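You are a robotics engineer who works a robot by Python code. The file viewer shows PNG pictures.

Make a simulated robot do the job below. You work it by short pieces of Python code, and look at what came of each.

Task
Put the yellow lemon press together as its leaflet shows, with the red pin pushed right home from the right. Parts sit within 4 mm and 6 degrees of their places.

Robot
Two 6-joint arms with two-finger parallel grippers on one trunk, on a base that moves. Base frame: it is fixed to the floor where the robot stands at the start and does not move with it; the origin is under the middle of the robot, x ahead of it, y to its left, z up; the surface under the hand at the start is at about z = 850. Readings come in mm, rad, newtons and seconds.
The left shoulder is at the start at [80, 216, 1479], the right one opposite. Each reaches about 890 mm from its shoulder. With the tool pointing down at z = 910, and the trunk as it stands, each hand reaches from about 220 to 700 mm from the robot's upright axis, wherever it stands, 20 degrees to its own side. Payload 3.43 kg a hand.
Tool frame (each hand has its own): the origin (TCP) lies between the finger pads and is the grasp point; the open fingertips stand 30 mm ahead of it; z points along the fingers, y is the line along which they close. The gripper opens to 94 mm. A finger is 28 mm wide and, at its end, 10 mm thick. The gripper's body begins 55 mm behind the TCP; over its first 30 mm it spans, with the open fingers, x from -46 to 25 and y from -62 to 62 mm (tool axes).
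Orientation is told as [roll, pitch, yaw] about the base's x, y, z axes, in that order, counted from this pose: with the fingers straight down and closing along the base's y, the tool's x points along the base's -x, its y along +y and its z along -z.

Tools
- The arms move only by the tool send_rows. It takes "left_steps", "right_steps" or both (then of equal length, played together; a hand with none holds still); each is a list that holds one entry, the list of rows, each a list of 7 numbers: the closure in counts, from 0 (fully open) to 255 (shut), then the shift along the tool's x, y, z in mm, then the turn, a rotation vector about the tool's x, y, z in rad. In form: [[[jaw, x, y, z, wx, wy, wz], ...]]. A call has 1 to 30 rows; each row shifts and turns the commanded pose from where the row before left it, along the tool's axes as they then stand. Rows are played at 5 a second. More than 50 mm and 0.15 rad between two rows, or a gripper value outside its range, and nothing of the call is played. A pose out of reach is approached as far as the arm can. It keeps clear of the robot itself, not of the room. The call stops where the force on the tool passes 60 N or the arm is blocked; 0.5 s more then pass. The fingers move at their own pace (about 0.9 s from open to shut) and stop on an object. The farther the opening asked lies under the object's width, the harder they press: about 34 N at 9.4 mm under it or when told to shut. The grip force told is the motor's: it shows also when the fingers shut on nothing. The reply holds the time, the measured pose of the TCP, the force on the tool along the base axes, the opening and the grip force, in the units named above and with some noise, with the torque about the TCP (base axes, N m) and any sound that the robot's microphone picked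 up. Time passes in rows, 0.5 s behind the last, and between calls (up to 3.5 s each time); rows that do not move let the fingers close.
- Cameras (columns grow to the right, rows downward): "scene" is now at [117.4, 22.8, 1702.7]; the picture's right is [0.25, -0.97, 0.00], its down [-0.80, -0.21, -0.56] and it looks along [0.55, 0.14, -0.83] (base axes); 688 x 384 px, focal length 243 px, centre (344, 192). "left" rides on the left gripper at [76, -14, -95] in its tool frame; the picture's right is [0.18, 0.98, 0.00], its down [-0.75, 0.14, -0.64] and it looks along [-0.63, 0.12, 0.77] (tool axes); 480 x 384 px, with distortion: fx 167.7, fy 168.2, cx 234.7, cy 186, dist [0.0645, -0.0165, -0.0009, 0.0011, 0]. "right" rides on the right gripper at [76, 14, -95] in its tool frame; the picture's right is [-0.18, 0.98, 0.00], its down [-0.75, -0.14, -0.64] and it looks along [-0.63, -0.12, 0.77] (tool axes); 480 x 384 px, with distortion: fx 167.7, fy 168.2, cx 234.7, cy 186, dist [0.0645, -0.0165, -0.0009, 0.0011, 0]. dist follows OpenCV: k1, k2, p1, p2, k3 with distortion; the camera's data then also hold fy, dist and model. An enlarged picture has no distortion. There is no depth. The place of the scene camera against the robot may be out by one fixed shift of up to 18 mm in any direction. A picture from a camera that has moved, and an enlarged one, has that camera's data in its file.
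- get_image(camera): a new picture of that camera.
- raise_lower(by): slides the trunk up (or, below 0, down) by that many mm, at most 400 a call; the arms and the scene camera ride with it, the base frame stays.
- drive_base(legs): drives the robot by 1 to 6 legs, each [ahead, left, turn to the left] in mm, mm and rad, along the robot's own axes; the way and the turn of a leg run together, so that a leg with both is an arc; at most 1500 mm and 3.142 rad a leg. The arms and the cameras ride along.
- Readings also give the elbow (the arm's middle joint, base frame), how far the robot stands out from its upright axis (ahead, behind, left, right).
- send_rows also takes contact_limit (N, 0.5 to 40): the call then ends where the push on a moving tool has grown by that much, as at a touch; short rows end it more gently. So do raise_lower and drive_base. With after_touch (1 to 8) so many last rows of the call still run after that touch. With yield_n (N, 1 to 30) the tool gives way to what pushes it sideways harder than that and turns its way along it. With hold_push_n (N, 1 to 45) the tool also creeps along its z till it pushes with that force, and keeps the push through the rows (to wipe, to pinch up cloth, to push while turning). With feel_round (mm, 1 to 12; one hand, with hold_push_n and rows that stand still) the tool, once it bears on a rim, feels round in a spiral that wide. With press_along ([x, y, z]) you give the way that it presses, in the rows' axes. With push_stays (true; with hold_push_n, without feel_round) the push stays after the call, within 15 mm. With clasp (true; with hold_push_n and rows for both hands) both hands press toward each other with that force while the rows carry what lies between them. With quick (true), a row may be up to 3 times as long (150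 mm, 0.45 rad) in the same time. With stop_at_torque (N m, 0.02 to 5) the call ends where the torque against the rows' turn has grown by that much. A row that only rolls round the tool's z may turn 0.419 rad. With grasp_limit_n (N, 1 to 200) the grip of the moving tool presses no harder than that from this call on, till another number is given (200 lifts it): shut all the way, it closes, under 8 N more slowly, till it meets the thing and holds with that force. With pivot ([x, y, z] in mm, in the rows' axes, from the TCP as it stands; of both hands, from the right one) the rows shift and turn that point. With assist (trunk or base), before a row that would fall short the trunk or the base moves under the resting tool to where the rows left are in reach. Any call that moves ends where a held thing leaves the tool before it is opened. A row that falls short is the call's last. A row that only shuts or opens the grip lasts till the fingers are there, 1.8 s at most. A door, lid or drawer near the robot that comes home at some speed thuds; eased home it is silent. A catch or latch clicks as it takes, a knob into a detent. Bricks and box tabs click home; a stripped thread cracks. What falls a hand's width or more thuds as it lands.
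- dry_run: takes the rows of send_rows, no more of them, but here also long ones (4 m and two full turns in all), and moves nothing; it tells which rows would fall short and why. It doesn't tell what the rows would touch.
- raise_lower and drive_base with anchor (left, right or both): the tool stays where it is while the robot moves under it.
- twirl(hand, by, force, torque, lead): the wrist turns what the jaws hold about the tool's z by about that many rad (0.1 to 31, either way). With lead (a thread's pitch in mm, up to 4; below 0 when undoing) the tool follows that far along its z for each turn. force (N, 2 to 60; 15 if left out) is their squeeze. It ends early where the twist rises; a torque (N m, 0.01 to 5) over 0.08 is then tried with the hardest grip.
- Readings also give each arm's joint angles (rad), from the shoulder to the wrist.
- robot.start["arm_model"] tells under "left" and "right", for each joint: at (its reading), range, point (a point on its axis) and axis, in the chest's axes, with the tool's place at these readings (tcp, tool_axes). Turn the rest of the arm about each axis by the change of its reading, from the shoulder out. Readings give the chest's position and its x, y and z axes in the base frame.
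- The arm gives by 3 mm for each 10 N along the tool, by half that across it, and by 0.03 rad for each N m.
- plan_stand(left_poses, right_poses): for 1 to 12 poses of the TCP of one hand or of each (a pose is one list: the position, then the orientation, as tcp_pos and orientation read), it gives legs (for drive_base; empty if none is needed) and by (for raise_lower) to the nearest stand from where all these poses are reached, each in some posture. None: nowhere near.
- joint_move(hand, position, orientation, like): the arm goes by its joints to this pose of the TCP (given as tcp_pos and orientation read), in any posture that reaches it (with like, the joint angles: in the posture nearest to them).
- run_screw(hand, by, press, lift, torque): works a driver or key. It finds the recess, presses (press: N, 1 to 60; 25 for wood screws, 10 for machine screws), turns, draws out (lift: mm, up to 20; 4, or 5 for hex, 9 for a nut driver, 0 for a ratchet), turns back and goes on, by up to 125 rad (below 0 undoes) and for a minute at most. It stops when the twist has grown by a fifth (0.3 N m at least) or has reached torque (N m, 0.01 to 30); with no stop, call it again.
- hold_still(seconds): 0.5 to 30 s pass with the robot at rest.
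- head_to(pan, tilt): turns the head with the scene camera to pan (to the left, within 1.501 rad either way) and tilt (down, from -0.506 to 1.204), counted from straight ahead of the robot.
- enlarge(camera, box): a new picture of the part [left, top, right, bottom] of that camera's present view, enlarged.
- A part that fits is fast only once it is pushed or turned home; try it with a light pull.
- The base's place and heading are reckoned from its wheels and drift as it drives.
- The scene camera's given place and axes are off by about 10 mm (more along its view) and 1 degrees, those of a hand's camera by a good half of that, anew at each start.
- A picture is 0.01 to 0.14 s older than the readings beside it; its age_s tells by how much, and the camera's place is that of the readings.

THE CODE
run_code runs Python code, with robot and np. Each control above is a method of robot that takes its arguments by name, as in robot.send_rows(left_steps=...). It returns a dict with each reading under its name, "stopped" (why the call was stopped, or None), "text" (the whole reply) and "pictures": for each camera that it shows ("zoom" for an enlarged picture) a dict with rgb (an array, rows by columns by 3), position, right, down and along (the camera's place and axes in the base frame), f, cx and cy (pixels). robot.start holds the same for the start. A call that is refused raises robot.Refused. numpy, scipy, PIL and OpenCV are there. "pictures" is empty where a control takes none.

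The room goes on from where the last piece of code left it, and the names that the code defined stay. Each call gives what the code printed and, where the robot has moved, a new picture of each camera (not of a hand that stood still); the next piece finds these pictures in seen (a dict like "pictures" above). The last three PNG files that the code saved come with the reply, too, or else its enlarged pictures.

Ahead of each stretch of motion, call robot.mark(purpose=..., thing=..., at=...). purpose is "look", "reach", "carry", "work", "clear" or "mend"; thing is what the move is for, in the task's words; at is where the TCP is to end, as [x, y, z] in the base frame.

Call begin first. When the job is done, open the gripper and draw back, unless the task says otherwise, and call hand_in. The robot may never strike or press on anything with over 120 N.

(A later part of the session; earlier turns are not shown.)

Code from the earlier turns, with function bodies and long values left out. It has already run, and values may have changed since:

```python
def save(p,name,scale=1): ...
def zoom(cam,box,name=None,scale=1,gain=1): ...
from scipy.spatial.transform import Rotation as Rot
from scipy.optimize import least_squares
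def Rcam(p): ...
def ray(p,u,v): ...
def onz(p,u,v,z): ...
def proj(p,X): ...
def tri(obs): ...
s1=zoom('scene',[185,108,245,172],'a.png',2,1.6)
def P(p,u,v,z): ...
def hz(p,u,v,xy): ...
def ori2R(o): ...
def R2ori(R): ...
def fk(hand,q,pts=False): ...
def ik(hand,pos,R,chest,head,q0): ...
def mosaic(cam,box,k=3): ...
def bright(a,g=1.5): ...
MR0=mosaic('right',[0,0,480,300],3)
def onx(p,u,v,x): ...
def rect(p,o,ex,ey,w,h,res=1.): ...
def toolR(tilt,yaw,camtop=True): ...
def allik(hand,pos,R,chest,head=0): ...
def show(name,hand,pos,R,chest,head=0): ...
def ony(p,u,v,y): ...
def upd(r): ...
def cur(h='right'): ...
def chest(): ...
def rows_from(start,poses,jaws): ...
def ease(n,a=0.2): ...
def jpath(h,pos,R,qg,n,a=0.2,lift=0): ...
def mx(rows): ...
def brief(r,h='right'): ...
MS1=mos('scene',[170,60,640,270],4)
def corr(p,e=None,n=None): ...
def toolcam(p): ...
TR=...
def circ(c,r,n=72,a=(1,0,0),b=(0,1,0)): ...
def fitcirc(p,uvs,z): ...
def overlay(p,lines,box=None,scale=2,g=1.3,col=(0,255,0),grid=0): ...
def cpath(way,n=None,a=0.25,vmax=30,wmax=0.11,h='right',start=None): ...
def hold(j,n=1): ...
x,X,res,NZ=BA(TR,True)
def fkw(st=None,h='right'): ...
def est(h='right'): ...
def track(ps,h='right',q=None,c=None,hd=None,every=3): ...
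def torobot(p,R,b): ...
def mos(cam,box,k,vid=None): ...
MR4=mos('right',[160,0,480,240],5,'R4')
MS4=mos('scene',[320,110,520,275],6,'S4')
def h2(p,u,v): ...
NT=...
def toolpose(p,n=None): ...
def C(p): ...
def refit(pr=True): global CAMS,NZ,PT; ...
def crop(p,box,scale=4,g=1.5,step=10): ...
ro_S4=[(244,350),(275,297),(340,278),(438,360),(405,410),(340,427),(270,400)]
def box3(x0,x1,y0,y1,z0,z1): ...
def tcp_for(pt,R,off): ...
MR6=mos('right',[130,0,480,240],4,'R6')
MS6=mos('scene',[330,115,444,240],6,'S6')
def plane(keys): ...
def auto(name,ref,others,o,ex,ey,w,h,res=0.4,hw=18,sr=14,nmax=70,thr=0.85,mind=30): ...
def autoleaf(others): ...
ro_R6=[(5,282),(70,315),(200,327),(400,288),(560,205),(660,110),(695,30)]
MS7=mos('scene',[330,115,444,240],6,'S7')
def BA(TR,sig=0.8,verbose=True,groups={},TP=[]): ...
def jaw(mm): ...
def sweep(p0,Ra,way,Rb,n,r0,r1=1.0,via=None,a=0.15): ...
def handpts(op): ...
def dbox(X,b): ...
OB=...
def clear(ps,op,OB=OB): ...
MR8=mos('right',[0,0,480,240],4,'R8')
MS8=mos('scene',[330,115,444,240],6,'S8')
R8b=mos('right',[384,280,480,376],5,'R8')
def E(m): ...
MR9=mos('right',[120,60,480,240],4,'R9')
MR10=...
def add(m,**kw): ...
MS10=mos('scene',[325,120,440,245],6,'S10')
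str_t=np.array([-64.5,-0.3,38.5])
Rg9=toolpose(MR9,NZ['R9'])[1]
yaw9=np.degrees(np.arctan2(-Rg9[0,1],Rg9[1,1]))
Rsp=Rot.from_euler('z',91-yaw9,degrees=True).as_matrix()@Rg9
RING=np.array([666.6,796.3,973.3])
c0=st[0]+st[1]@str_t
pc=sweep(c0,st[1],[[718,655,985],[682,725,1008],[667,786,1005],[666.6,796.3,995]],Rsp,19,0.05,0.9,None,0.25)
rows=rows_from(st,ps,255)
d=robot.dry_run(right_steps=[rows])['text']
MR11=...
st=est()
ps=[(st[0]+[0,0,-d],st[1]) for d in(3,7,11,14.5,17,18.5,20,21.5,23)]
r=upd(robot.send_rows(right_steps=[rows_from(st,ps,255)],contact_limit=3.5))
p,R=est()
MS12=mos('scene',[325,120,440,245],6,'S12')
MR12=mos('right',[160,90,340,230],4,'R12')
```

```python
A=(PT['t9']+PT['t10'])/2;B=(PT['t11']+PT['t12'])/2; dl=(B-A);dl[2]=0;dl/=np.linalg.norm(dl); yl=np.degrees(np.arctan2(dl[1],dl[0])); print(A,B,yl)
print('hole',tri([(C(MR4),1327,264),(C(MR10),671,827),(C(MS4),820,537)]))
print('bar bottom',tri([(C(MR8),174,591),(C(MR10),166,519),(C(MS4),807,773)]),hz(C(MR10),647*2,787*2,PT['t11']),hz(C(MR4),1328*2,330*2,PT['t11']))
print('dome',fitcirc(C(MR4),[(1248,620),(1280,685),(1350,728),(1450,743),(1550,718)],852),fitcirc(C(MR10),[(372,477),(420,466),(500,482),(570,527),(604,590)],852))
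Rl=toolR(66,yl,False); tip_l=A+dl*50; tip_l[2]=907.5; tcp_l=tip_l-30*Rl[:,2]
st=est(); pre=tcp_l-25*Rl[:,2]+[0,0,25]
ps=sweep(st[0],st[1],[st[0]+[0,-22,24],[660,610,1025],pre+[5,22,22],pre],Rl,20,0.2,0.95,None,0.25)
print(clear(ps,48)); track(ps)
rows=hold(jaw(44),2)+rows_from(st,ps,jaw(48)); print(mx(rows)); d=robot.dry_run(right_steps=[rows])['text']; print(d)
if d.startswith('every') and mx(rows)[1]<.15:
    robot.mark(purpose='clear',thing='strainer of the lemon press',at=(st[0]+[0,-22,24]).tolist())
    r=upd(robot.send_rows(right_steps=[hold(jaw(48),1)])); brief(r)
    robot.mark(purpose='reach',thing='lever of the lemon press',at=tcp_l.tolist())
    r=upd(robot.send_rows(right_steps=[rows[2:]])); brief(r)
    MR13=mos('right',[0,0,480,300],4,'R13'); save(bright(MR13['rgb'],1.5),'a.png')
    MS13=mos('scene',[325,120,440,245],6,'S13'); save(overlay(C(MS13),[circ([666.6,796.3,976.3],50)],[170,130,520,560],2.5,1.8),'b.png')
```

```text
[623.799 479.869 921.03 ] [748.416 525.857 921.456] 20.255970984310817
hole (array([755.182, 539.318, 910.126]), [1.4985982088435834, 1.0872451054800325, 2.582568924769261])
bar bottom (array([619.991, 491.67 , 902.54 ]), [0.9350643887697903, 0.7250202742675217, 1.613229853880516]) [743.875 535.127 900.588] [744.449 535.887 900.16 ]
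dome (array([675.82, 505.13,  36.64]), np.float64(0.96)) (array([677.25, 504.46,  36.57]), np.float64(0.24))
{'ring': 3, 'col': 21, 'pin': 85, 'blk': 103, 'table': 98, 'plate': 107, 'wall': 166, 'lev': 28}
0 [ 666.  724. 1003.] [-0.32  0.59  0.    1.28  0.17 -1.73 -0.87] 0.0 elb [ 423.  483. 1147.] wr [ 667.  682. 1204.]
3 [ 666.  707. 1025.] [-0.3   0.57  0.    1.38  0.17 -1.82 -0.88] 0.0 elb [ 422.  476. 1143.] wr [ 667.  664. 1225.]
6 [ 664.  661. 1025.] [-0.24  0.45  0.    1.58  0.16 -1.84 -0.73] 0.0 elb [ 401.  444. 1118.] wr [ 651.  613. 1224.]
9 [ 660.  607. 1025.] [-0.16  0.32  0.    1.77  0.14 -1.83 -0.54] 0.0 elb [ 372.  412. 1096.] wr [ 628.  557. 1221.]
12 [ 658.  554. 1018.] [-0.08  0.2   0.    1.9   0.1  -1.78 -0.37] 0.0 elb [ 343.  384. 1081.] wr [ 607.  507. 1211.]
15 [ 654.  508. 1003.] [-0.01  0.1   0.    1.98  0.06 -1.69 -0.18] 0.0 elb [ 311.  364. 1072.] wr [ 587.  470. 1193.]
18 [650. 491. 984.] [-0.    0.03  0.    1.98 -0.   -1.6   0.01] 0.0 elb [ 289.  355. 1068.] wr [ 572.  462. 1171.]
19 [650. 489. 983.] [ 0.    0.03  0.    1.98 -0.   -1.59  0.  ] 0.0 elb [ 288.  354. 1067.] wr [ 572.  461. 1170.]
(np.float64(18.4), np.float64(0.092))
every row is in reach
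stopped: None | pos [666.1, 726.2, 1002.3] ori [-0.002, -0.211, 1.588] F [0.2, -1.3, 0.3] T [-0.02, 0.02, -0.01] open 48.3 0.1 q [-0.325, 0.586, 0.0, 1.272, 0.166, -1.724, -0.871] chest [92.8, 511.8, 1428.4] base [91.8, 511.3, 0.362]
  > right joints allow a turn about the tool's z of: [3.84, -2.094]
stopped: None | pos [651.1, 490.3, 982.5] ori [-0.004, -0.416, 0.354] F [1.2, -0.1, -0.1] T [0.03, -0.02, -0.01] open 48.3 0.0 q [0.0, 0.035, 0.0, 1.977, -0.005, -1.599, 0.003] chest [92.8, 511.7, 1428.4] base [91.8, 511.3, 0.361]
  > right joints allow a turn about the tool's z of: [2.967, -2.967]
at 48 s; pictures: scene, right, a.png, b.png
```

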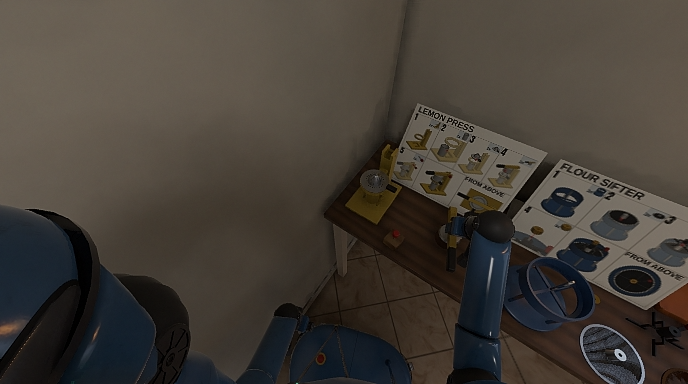

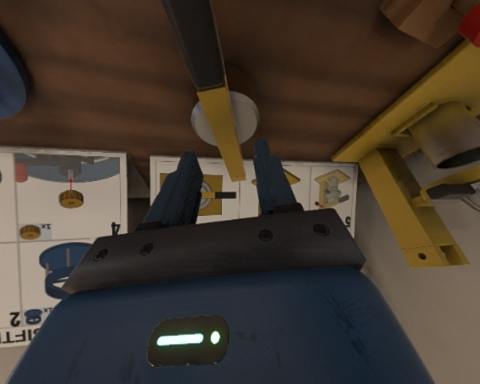

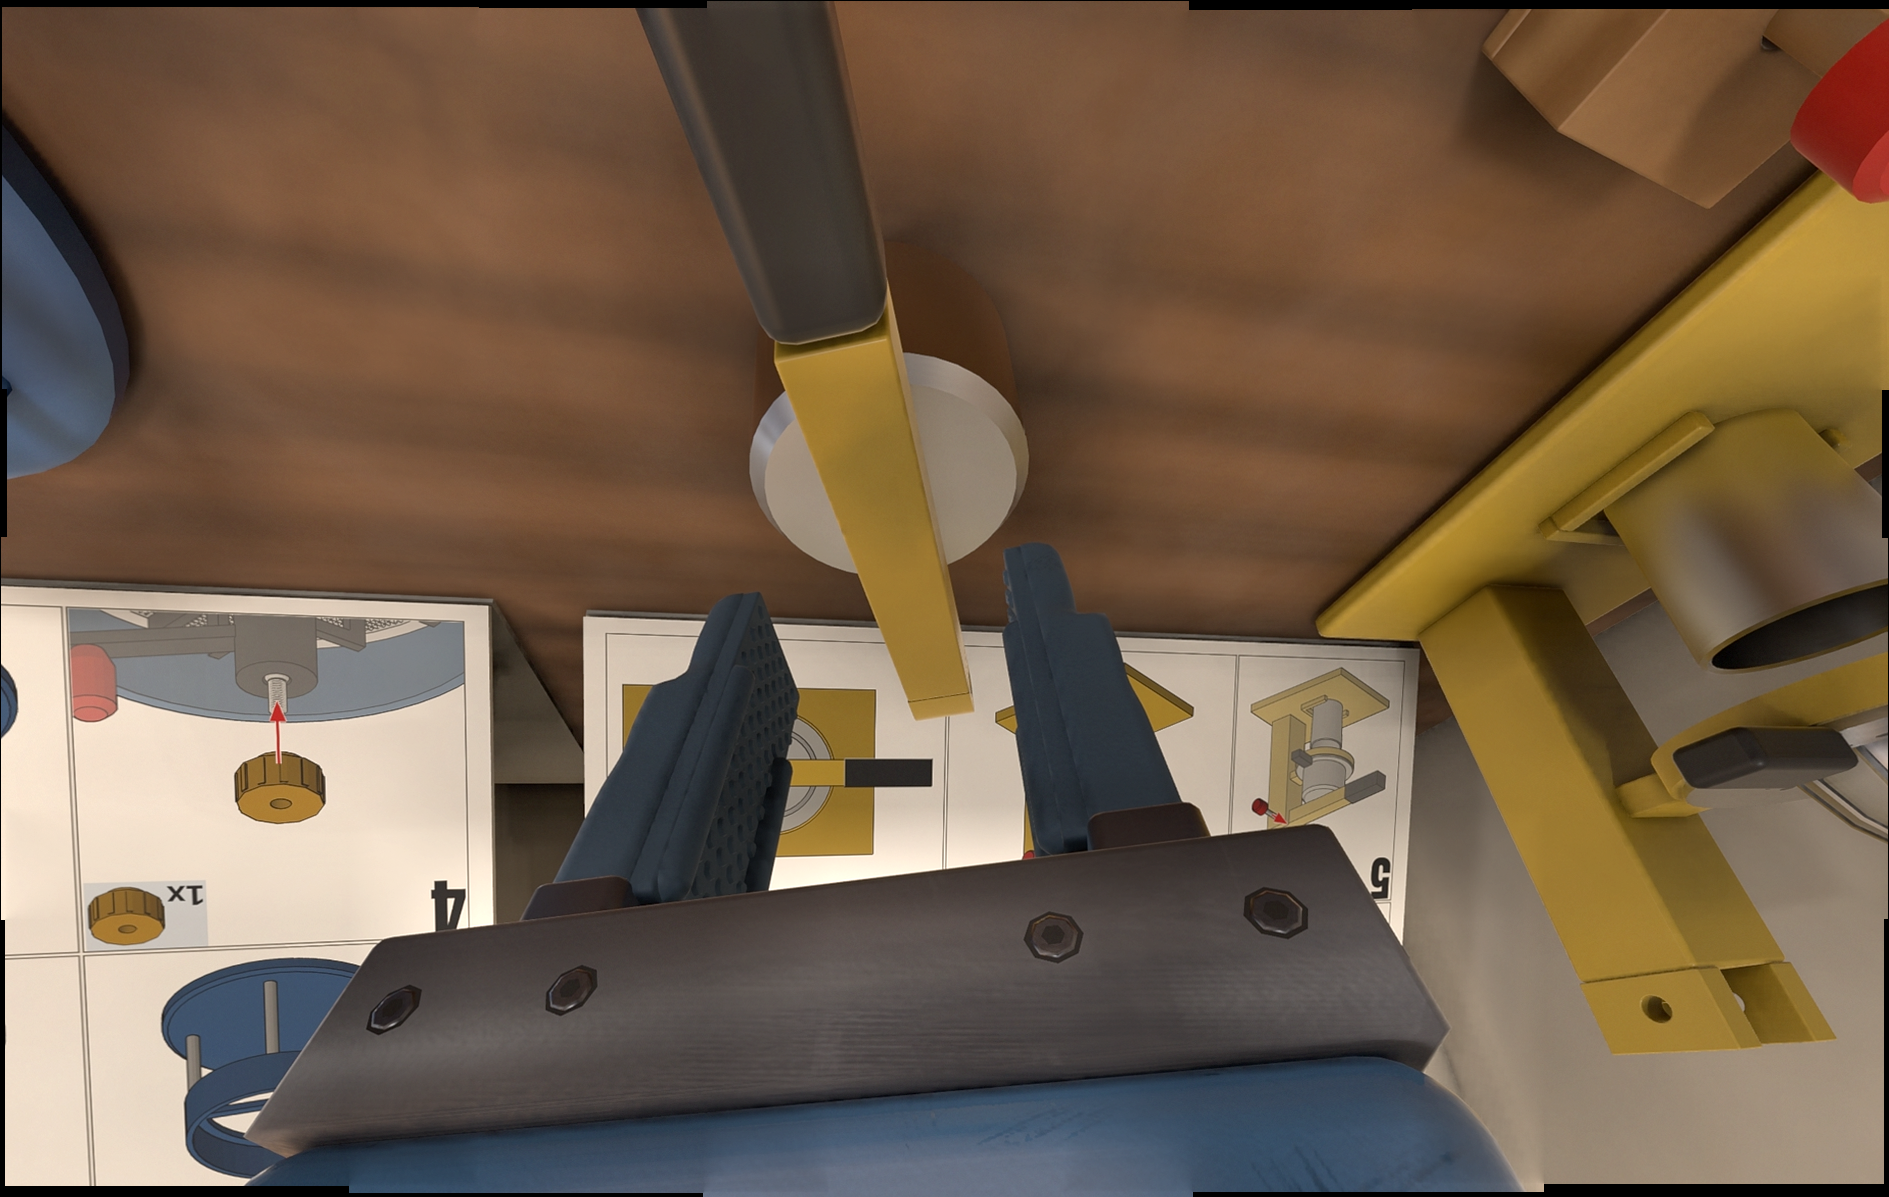

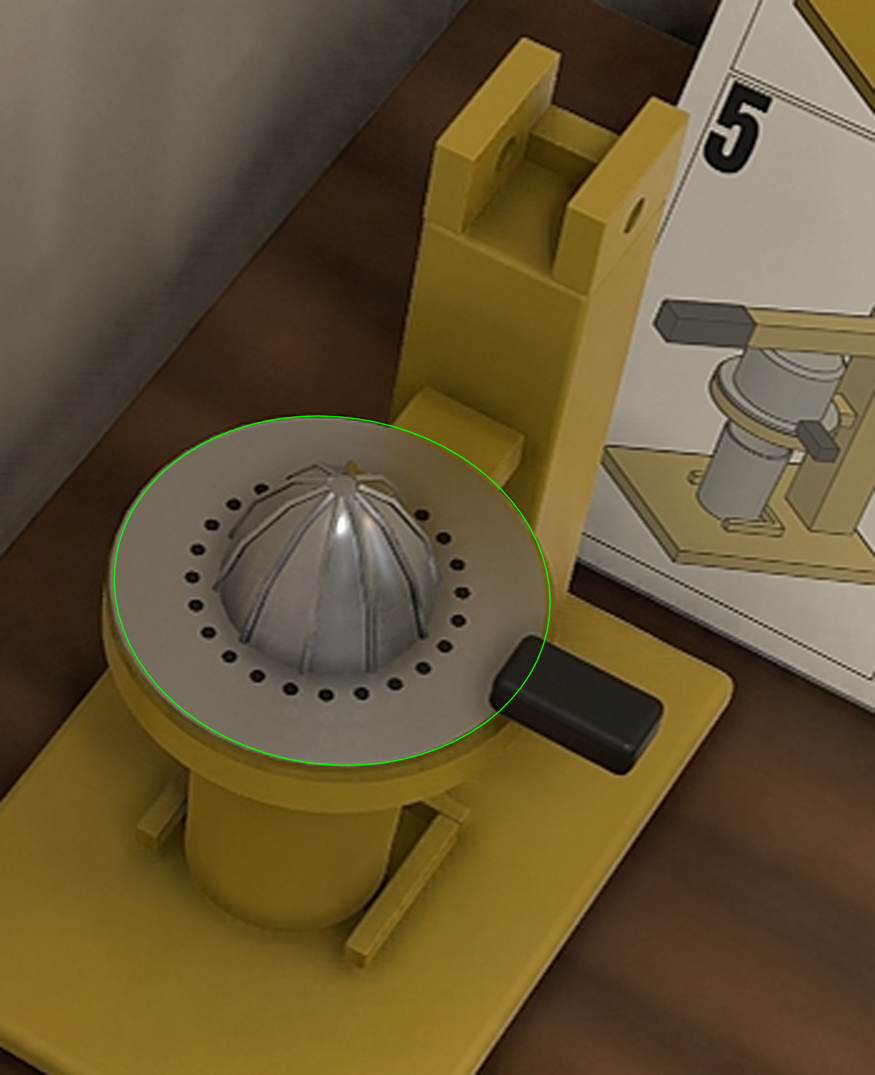

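```python
add(MR13,t9=(889,337),t10=(775,361),t11=(967,693),t12=(908,702),hole=(1657,1009),cRFo=(1741,1048),cRBo=(1613,1054),cRFi=(1761,1047),cLFo=(1837,1039),cLFi=(1821,1040),cRBlow=(1583,984),blkBL=(1708,208),l1=(932.5,759),l2=(875.5,689.5),l4=(1193,714),l6=(1286,824))
add(MR11,l6=(283,590),l4=(278,282),fenceBR=(821,464),fenceFRi=(968,461),blkBL=(1160,3)) if False else add(MR11,l6=(283,590),l4=(278,282),fenceBR=(821,464),fenceFRi=(968,461))
refit(False); autoleaf([MS1,MR0,MR4,MR6,MS6,MS7,MS8,MR8,MR10,MS10,MR11,MR13,MS13]); refit()
A=(PT['t9']+PT['t10'])/2;B=(PT['t11']+PT['t12'])/2; dl=(B-A);dl[2]=0;dl/=np.linalg.norm(dl); yl=np.degrees(np.arctan2(dl[1],dl[0])); print(A,B,yl)
for z in(893,896,899): print(z,fitcirc(C(MR13),[(765,480),(790,425),(915,388),(980,412),(1016,475),(990,537),(850,572),(790,540)],z),fitcirc(C(MR10),[(310,591),(360,586),(450,612),(530,672),(551,712)],z))
nl=np.array([-dl[1],dl[0],0])
o=PT['t11']-dl*15+[0,0,5]
save(np.hstack([bright(rect(C(m),o,dl,[0,0,-1],45,35,0.08)) for m in(MR4,MS4)]),'a.png')
ds=np.array([np.cos(.0175),np.sin(.0175),0]); ns=np.array([-ds[1],ds[0],0])
o=PT['hole']-ds*25+[0,0,20]
save(np.hstack([bright(rect(C(m),o,ds,[0,0,-1],50,40,0.1)) for m in(MR13,R8b,s1)]),'b.png')
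```

```text
t9 [6.3 0. ]; t10 [6.8 0.2]; t11 [ 5.6 -0.3]; t12 [4.4 0.2]; hole [0.7 0.6]; cRFo [0.8 2.3]; cRBo [-0.4  0.8]; cRFi [2.4 0.8]; cLFo [0.3 0.8]; cLFi [4.  7.3]; cRBlow [ 2.9 -0.4]; blkBL [8.8 3.8]; l1 [2.7 0.5]; l2 [2.2 1.1]; l4 [2.  1.6]; l6 [ 1.  -1.4]; 
l6 [-4.7 -6.2]; l4 [-1.8 -5.8]; fenceBR [2.5 6.8]; fenceFRi [ 2.  -2.9]; 
right [ 5.923  1.017 -0.64 ] [-4.661  6.669  4.067] sd [0.156 0.301 0.718] [0.652 0.768 1.089]
scene [-6.995 -8.843  7.076] [ -5.041 -12.817  -3.894] sd [0.822 1.158 1.523] [1.325 0.935 1.156]
rms 0.4286186420440255 sym (array([ 0.201,  0.136,  0.334,  0.209,  0.503, -0.257,  0.772, -0.111, -0.209,  1.127, -0.954]), (array([ 13.716, -47.05 ,  29.132]), array([13.925, 47.05 , 28.006]))) groups,screws [ -2.998   0.799   0.006  23.866 -63.345  39.269  21.507] tp [ 0.551  0.296  0.097  0.273 -0.27  -0.072 -0.009  0.079  0.085  0.095 -0.347 -0.23  -0.036 -0.131  0.107 -0.752]
 worst fenceBR R11 [0.475 7.608]
 worst fenceBR R8 [-2.785 -0.152]
 worst t10 S4 [-0.265  1.995]
L {'R0': 50, 'R4': 21, 'R13': 22, 'S1': 74, 'S10': 16, 'R8': 3, 'R10': 6, 'R11': 17, 'S6': 21, 'S7': 19, 'S13': 23, 'S8': 12, 'R6': 2}
right [ 5.931  1.05  -0.685] [-4.54   6.609  4.082] sd [0.152 0.297 0.71 ] [0.611 0.74  1.055]
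scene [-6.516 -9.429  6.79 ] [ -5.671 -13.41   -3.897] sd [0.788 1.048 1.506] [1.175 0.871 1.129]
rms 0.5070768202198167 sym (array([ 0.136,  0.099,  0.28 ,  0.168,  0.471, -0.307,  0.765, -0.167, -0.215,  1.146, -0.989]), (array([ 13.734, -47.05 ,  29.089]), array([13.949, 47.05 , 27.943]))) groups,screws [ -2.833   0.384   0.006  23.9   -63.396  39.267  21.505] tp [ 0.575  0.343  0.098  0.327 -0.339 -0.007 -0.102  0.151  0.087  0.125 -0.358 -0.188 -0.008 -0.132  0.12  -0.746]
 worst fenceBR R11 [0.54  7.965]
 worst autoL37 R0 [-6.047  1.228]
 worst autoL37 R4 [-0.836  4.182]
t0 [ 796.6 -312.2  849.4]
t1 [ 984.7 -308.6  852.6]
t2 [834.2   9.5 911.8]
t3 [845.9 -12.9 931.1]
t4 [744.6  67.4 869.2]
t5 [746.1 -87.6 908.9]
t6 [618.5   5.4 880.8]
t7 [ 624.2 -178.9  880. ]
t8 [ 771.7 -233.5  918.9]
t9 [620.3 489.7 920.9]
t10 [627.5 469.6 921.2]
t11 [745.2 535.2 921.2]
t12 [752.8 515.3 921.2]
tip [730.3 644.3 905.3]
blkBL [590.7 667.8 884.8]
blkFR [535.9 625.5 885. ]
blkFL [542.3 674.  885.1]
blkBR [584.7 618.5 883.8]
pin [563.7 646.5 924. ]
l1 [832.4 541.1 906.9]
l2 [816.9 513.3 879. ]
l3 [807.7 636.4 864.9]
l4 [819.  675.2 887.3]
l5 [823.7 571.4 891.1]
l6 [846.1 732.5 936.1]
fenceBR [698.8 762.6 871.6]
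brk [731.8 782.9 974.4]
fenceFRi [646.6 767.8 871.4]
fenceFRo [647.2 761.9 870.6]
cLFo [ 732.4  817.9 1053.2]
cLFi [ 731.8  808.7 1053.2]
cRFi [ 733.1  784.9 1053.2]
cRFo [ 732.8  775.3 1053.2]
cRBo [ 772.7  776.1 1053.2]
cLBo [ 771.   818.3 1054. ]
hole [ 750.7  775.6 1039.4]
cRFlow [ 733.5  775.8 1028.1]
cRBlow [ 770.   774.8 1028.3]
[623.904 479.628 921.031] [749.006 525.253 921.181] 20.036967064225326
893 (array([684.88, 501.21,  34.96]), np.float64(0.36)) (array([684.94, 490.58,  37.03]), np.float64(0.91))
896 (array([681.98, 500.62,  34.25]), np.float64(0.36)) (array([682.55, 494.19,  36.28]), np.float64(0.89))
899 (array([679.08, 500.03,  33.54]), np.float64(0.35)) (array([680.15, 497.8 ,  35.53]), np.float64(0.87))
at 48 s; pictures: a.png, b.png
```

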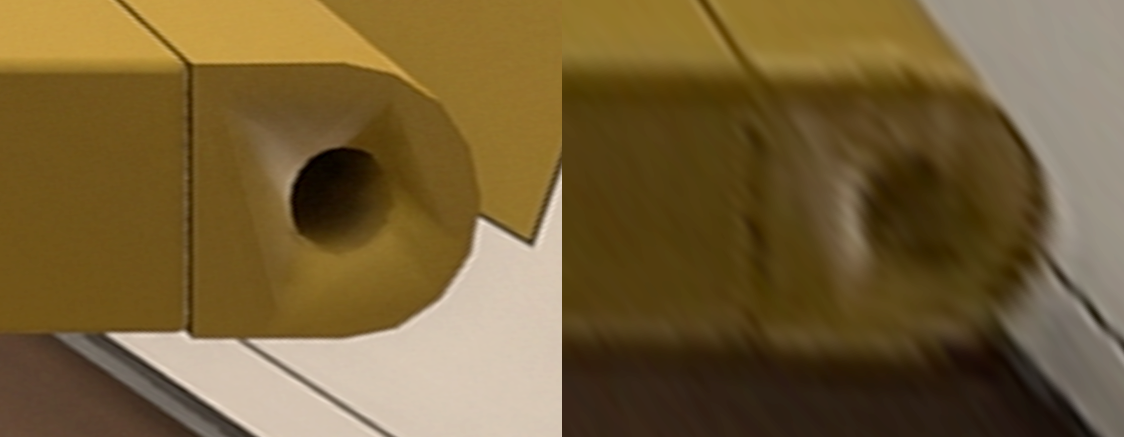

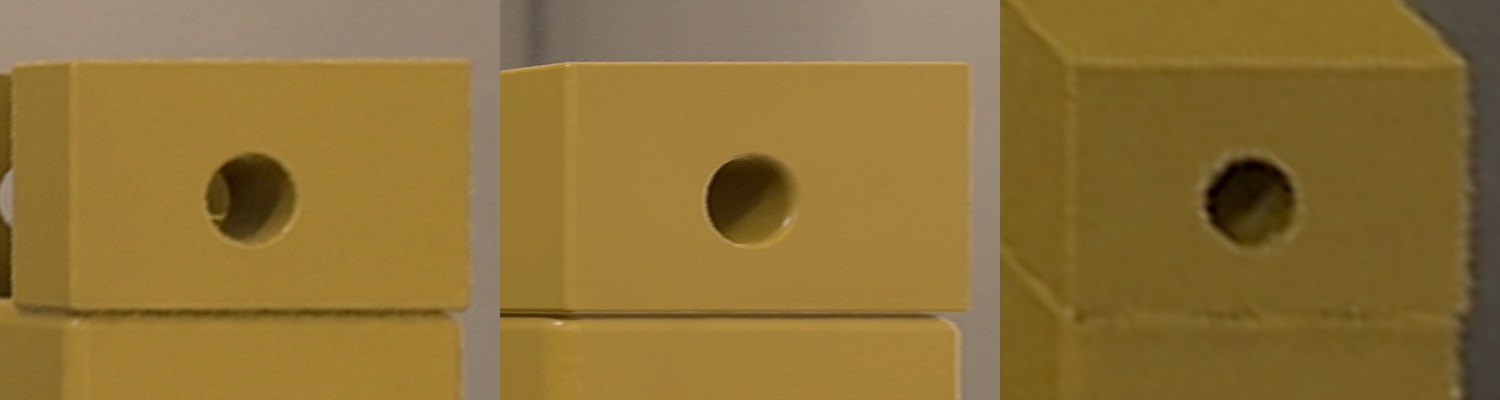

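```python
NT['fenceBR']=[o for o in NT['fenceBR'] if o[0]['vid']!='R11']; NT.pop('autoL37')
LH=B+12.4*dl; LH[2]=910.2
Rl=toolR(66,yl,False); tip_l=A+dl*50; tip_l[2]=908.5; tcp_l=tip_l-30*Rl[:,2]
st=E(MR13)
ps=cpath([(tcp_l,Rl)],vmax=13,start=st,a=.3)
r=upd(robot.send_rows(right_steps=[rows_from(st,ps,jaw(48))+hold(255,2)])); brief(r); print(est()[0],tcp_l)
MR14=mos('right',[0,0,480,384],4,'R14'); save(bright(MR14['rgb'],1.5),'a.png')
MS14=mos('scene',[400,190,514,280],6,'S14'); save(overlay(C(MS14),[[PT[k]] for k in('t9','t10','t11','t12')],None,2,1.8),'b.png')
```

```text
stopped: None | pos [658.7, 490.7, 937.1] ori [-0.002, -0.421, 0.348] F [-0.2, 0.1, 1.3] T [0.0, 0.06, 0.03] open 21.8 34.2 q [0.003, 0.023, 0.0, 1.841, -0.005, -1.443, 0.009] chest [92.6, 511.7, 1428.4] base [91.8, 511.3, 0.361]
  > right joints allow a turn about the tool's z of: [2.967, -2.967]
[659.07  490.945 936.776] [659.414 492.578 935.906]
at 50 s; pictures: scene, right, a.png, b.png
```

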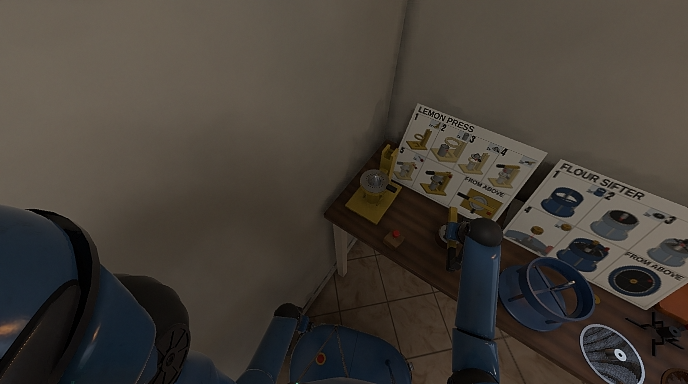

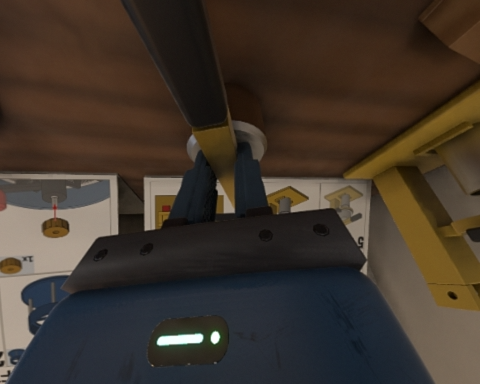

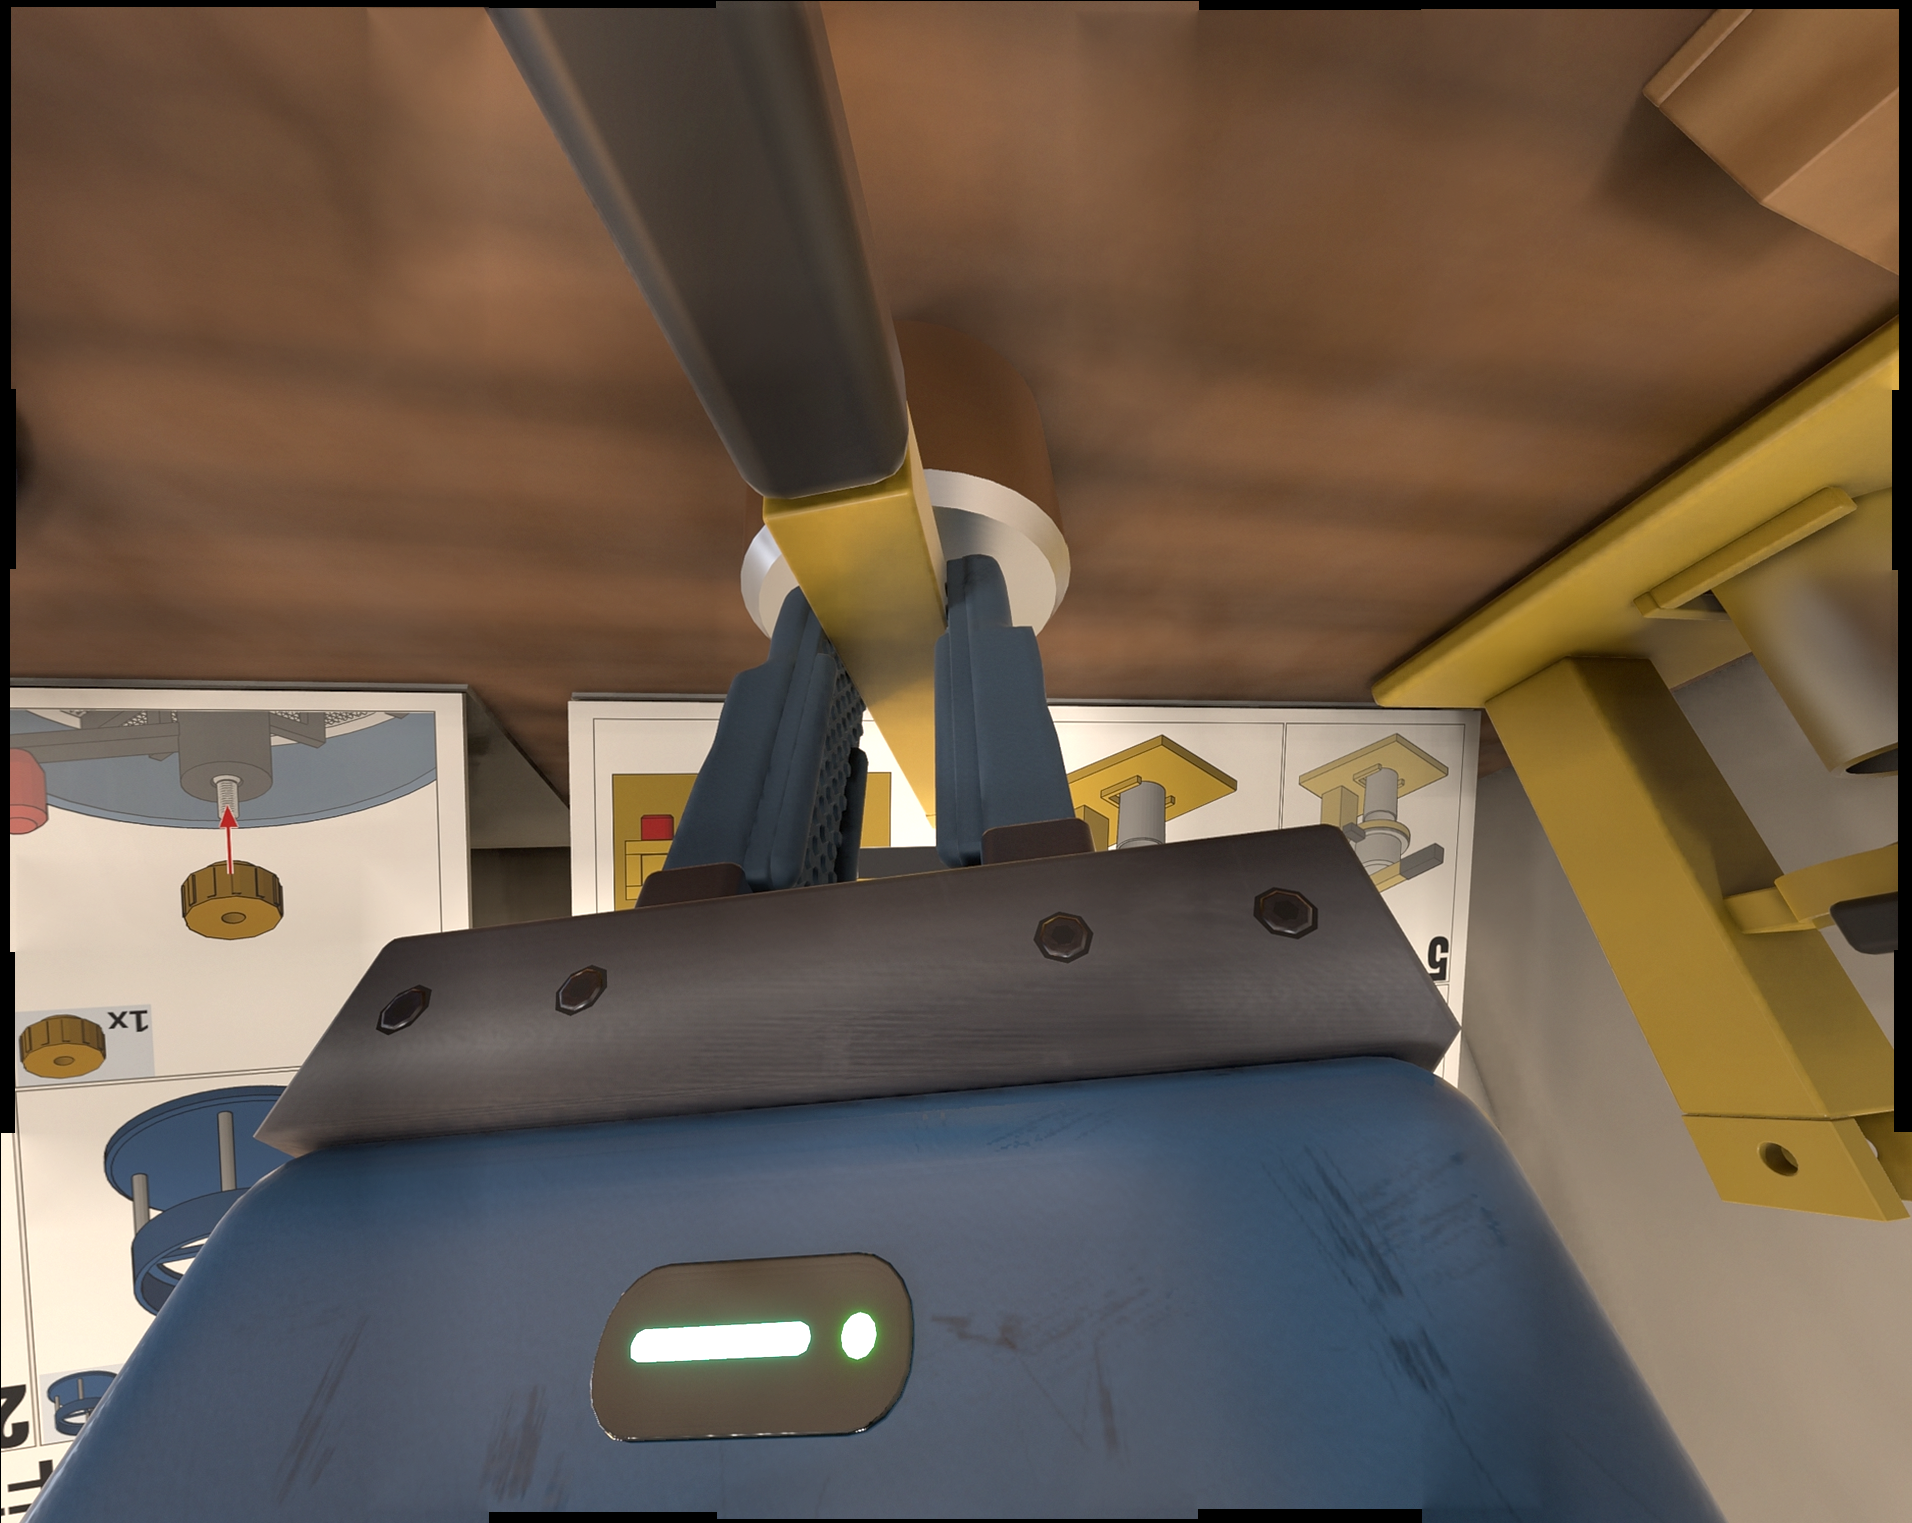

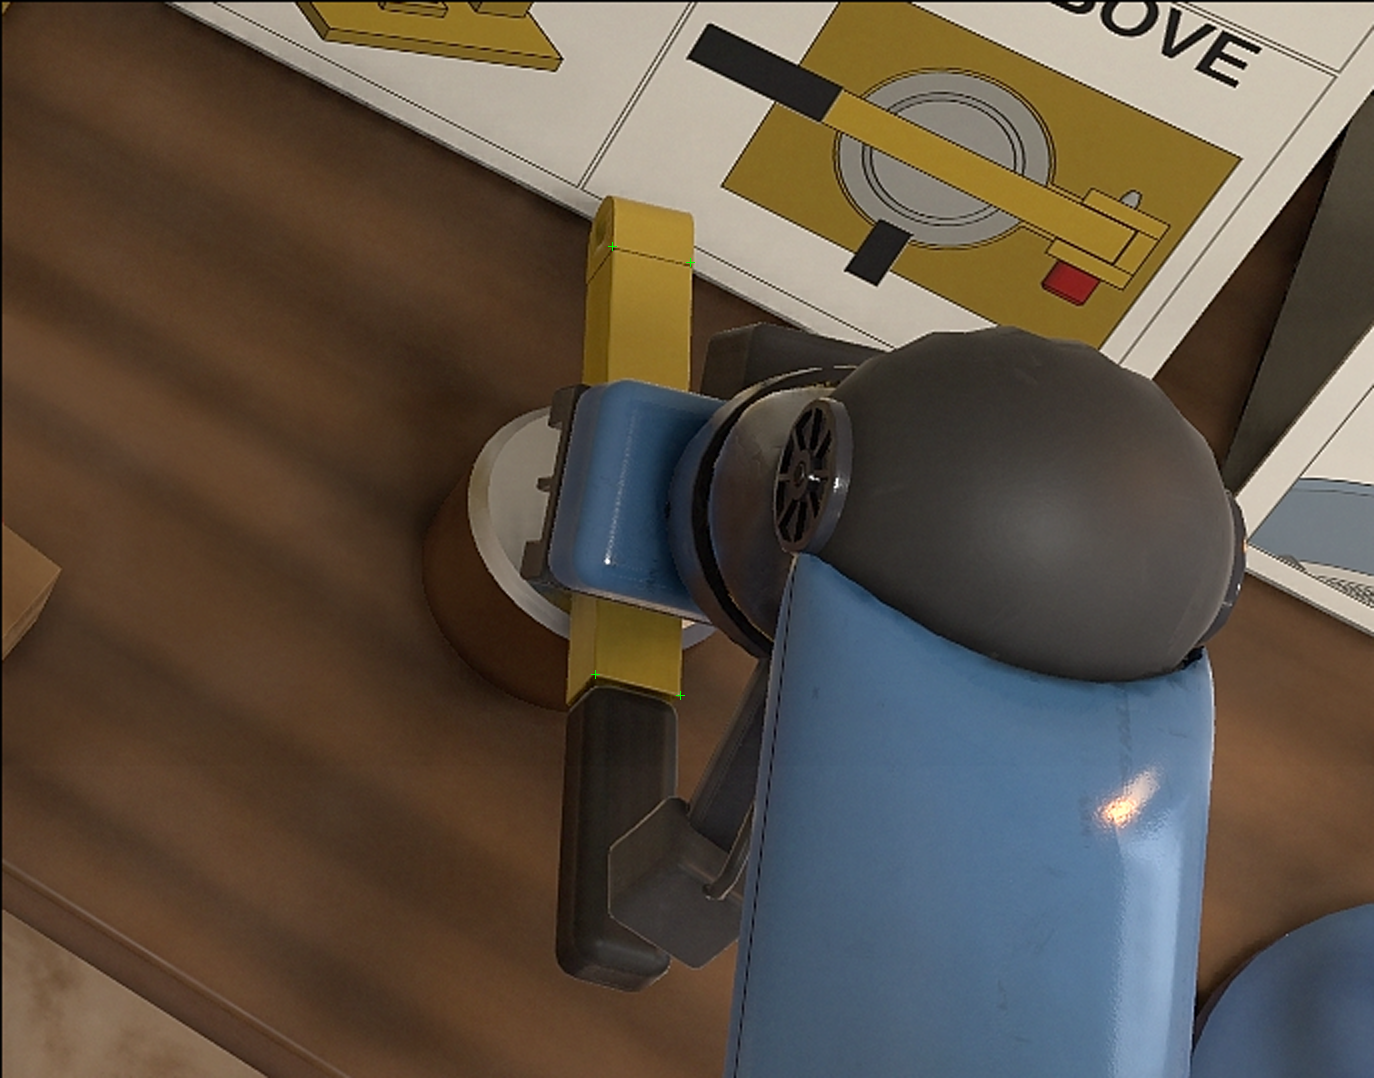

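```python
def locate(m,extra=[],**kw):
    obs=[(m,PT[k],uv) for k,uv in kw.items()]+extra
    lite=lambda p:{k:v for k,v in p.items() if k not in('rgb','st')}
    def f(n): return np.r_[np.concatenate([(proj(corr(lite(p),None,n),X)[0]-uv)*min(1,700/p['f']) for p,X,uv in obs])/1.2,n/[.9,.9,.9,.0015,.0015,.0015]]
    s=least_squares(f,np.zeros(6),x_scale=[1,1,1,.002,.002,.002]); NZ[m['vid']]=s.x; c=corr(m,None,s.x); CAMS[m['vid']]=(c['position'],np.c_[c['right'],c['down'],c['along']])
    print(m['vid'],'shift',s.x[:3],s.x[3:]*1000,'res',s.fun[:-6].round(1))
locate(MR14,hole=(1778.5,1159),cRFo=(1889,1221),cRBo=(1722,1200),blkBL=None or proj(C(MR14),PT['blkBL'])[0],l2=(891,772),l3=(1162,735),l4=(1237,785)) if False else locate(MR14,hole=(1778.5,1159),cRFo=(1889,1221),cRBo=(1722,1200),l2=(891,772),l3=(1162,735),l4=(1237,785))
pg,Rg=toolpose(MR14,NZ['R14']); print(pg)
print(onz(C(MR14),911,488,921)-PT['t9'],onz(C(MR14),763,520,921.1)-PT['t10'],onz(C(MR14),925,817,921.2)-PT['t12'])
LT={k:Rg.T@(PT[k]-pg) for k in('t9','t10','t11','t12')}; lh_t=Rg.T@(LH-pg); print(LT,lh_t,Rg.T@dl)
HOLE=np.array([750.35,796.9,1039.4])
Rlp=Rot.from_euler('z',0.9-yl,degrees=True).as_matrix()@Rg
st=(pg,Rg)
pc=sweep(LH,Rg,[LH+[-4,6,60],[750,620,1060],[749,740,1088],[750,792,1085],HOLE+[0,0,30]],Rlp,24,0.1,0.8,None,0.25)
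ps=[(c-R@lh_t,R) for c,R in pc]
for c,R in pc[-8:]: print(c.round(1))
track(ps); rows=rows_from(st,ps,255); print(mx(rows)); d=robot.dry_run(right_steps=[rows])['text']; print(d)
```

```text
R14 shift [-1.788  0.278  1.359] [ 0.53  -1.925  1.598] res [ 0.9 -0.9 -0.3  0.3  0.7 -0.1 -0.2 -0.8 -0.8 -0.8 -0.3  3. ]
[658.633 492.237 936.981]
[0.472 0.142 0.138] [ 1.386 -0.125 -0.1  ] [ 3.452 -0.68   0.003]
{'t9': array([40.27 , 10.633, -0.405]), 't10': array([ 40.208, -10.693,  -0.714]), 't11': array([-81.122,  11.017,  53.681]), 't12': array([-81.543, -10.319,  53.869])} [-88.156   0.4    68.868] [-0.913  0.003  0.409]
[ 749.   724.9 1087.4]
[ 749.   746.1 1088. ]
[ 749.3  768.5 1087.4]
[ 749.7  784.6 1086.3]
[ 750.   792.3 1084.9]
[ 750.2  795.4 1077.9]
[ 750.3  796.6 1071.5]
[ 750.3  796.9 1069.4]
0 [659. 492. 939.] [-0.    0.02  0.    1.85 -0.01 -1.45  0.01] 0.0 elb [ 285.  354. 1067.] wr [ 580.  464. 1126.]
3 [656. 496. 966.] [-0.02  0.04  0.    1.92 -0.02 -1.54  0.05] 0.0 elb [ 290.  356. 1068.] wr [ 576.  470. 1153.]
6 [ 650.  515. 1017.] [-0.09  0.09  0.    2.02 -0.08 -1.7   0.16] 0.0 elb [ 307.  368. 1071.] wr [ 569.  494. 1204.]
9 [ 645.  567. 1067.] [-0.23  0.22  0.    2.04 -0.17 -1.86  0.32] 0.0 elb [ 338.  401. 1083.] wr [ 562.  551. 1254.]
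12 [ 642.  627. 1095.] [-0.37  0.35  0.    1.94 -0.25 -1.93  0.47] 0.0 elb [ 362.  443. 1101.] wr [ 559.  617. 1282.]
15 [ 641.  697. 1112.] [-0.49  0.49  0.    1.76 -0.32 -1.93  0.62] 0.0 elb [ 378.  490. 1127.] wr [ 557.  692. 1299.]
18 [ 641.  767. 1114.] [-0.58  0.63  0.    1.51 -0.35 -1.87  0.77] 0.0 elb [ 388.  535. 1159.] wr [ 557.  766. 1301.]
21 [ 642.  794. 1105.] [-0.61  0.68  0.    1.39 -0.35 -1.81  0.82] 0.0 elb [ 389.  549. 1171.] wr [ 558.  793. 1292.]
23 [ 642.  795. 1096.] [-0.61  0.68  0.    1.37 -0.35 -1.78  0.83] 0.0 elb [ 388.  548. 1169.] wr [ 558.  794. 1283.]
(np.float64(25.0), np.float64(0.022))
every row is in reach
at 50 s; pictures: scene
```

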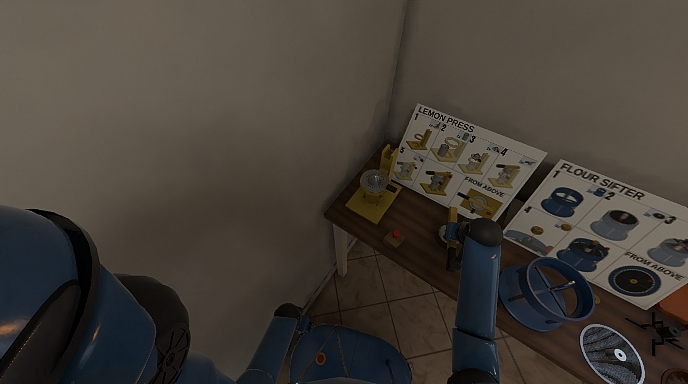

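```python
robot.mark(purpose='carry',thing='lever of the lemon press',at=(HOLE-Rlp@lh_t).tolist())
r=upd(robot.send_rows(right_steps=[rows])); brief(r); p,R=est(); print(p+R@lh_t,Rot.from_matrix(R@Rlp.T).as_rotvec())
MR15=mos('right',[60,0,420,240],4,'R15'); save(bright(MR15['rgb'],1.5),'a.png')
MS15=mos('scene',[325,120,440,245],6,'S15'); save(overlay(C(MS15),[[p+R@v] for v in LT.values()],None,1.6,1.8),'b.png')
```

```text
stopped: None | pos [642.5, 795.2, 1096.4] ori [-0.001, -0.425, 0.015] F [0.4, 0.0, -3.7] T [-0.01, 0.04, -0.01] open 21.8 34.4 q [-0.606, 0.675, 0.0, 1.379, -0.351, -1.784, 0.827] chest [93.4, 512.2, 1428.4] base [91.8, 511.3, 0.361]
  > right joints allow a turn about the tool's z of: [2.094, -3.84]
[ 751.766  796.665 1070.036] [ 0.    -0.003  0.002]
at 56 s; pictures: scene, right, a.png, b.png
```

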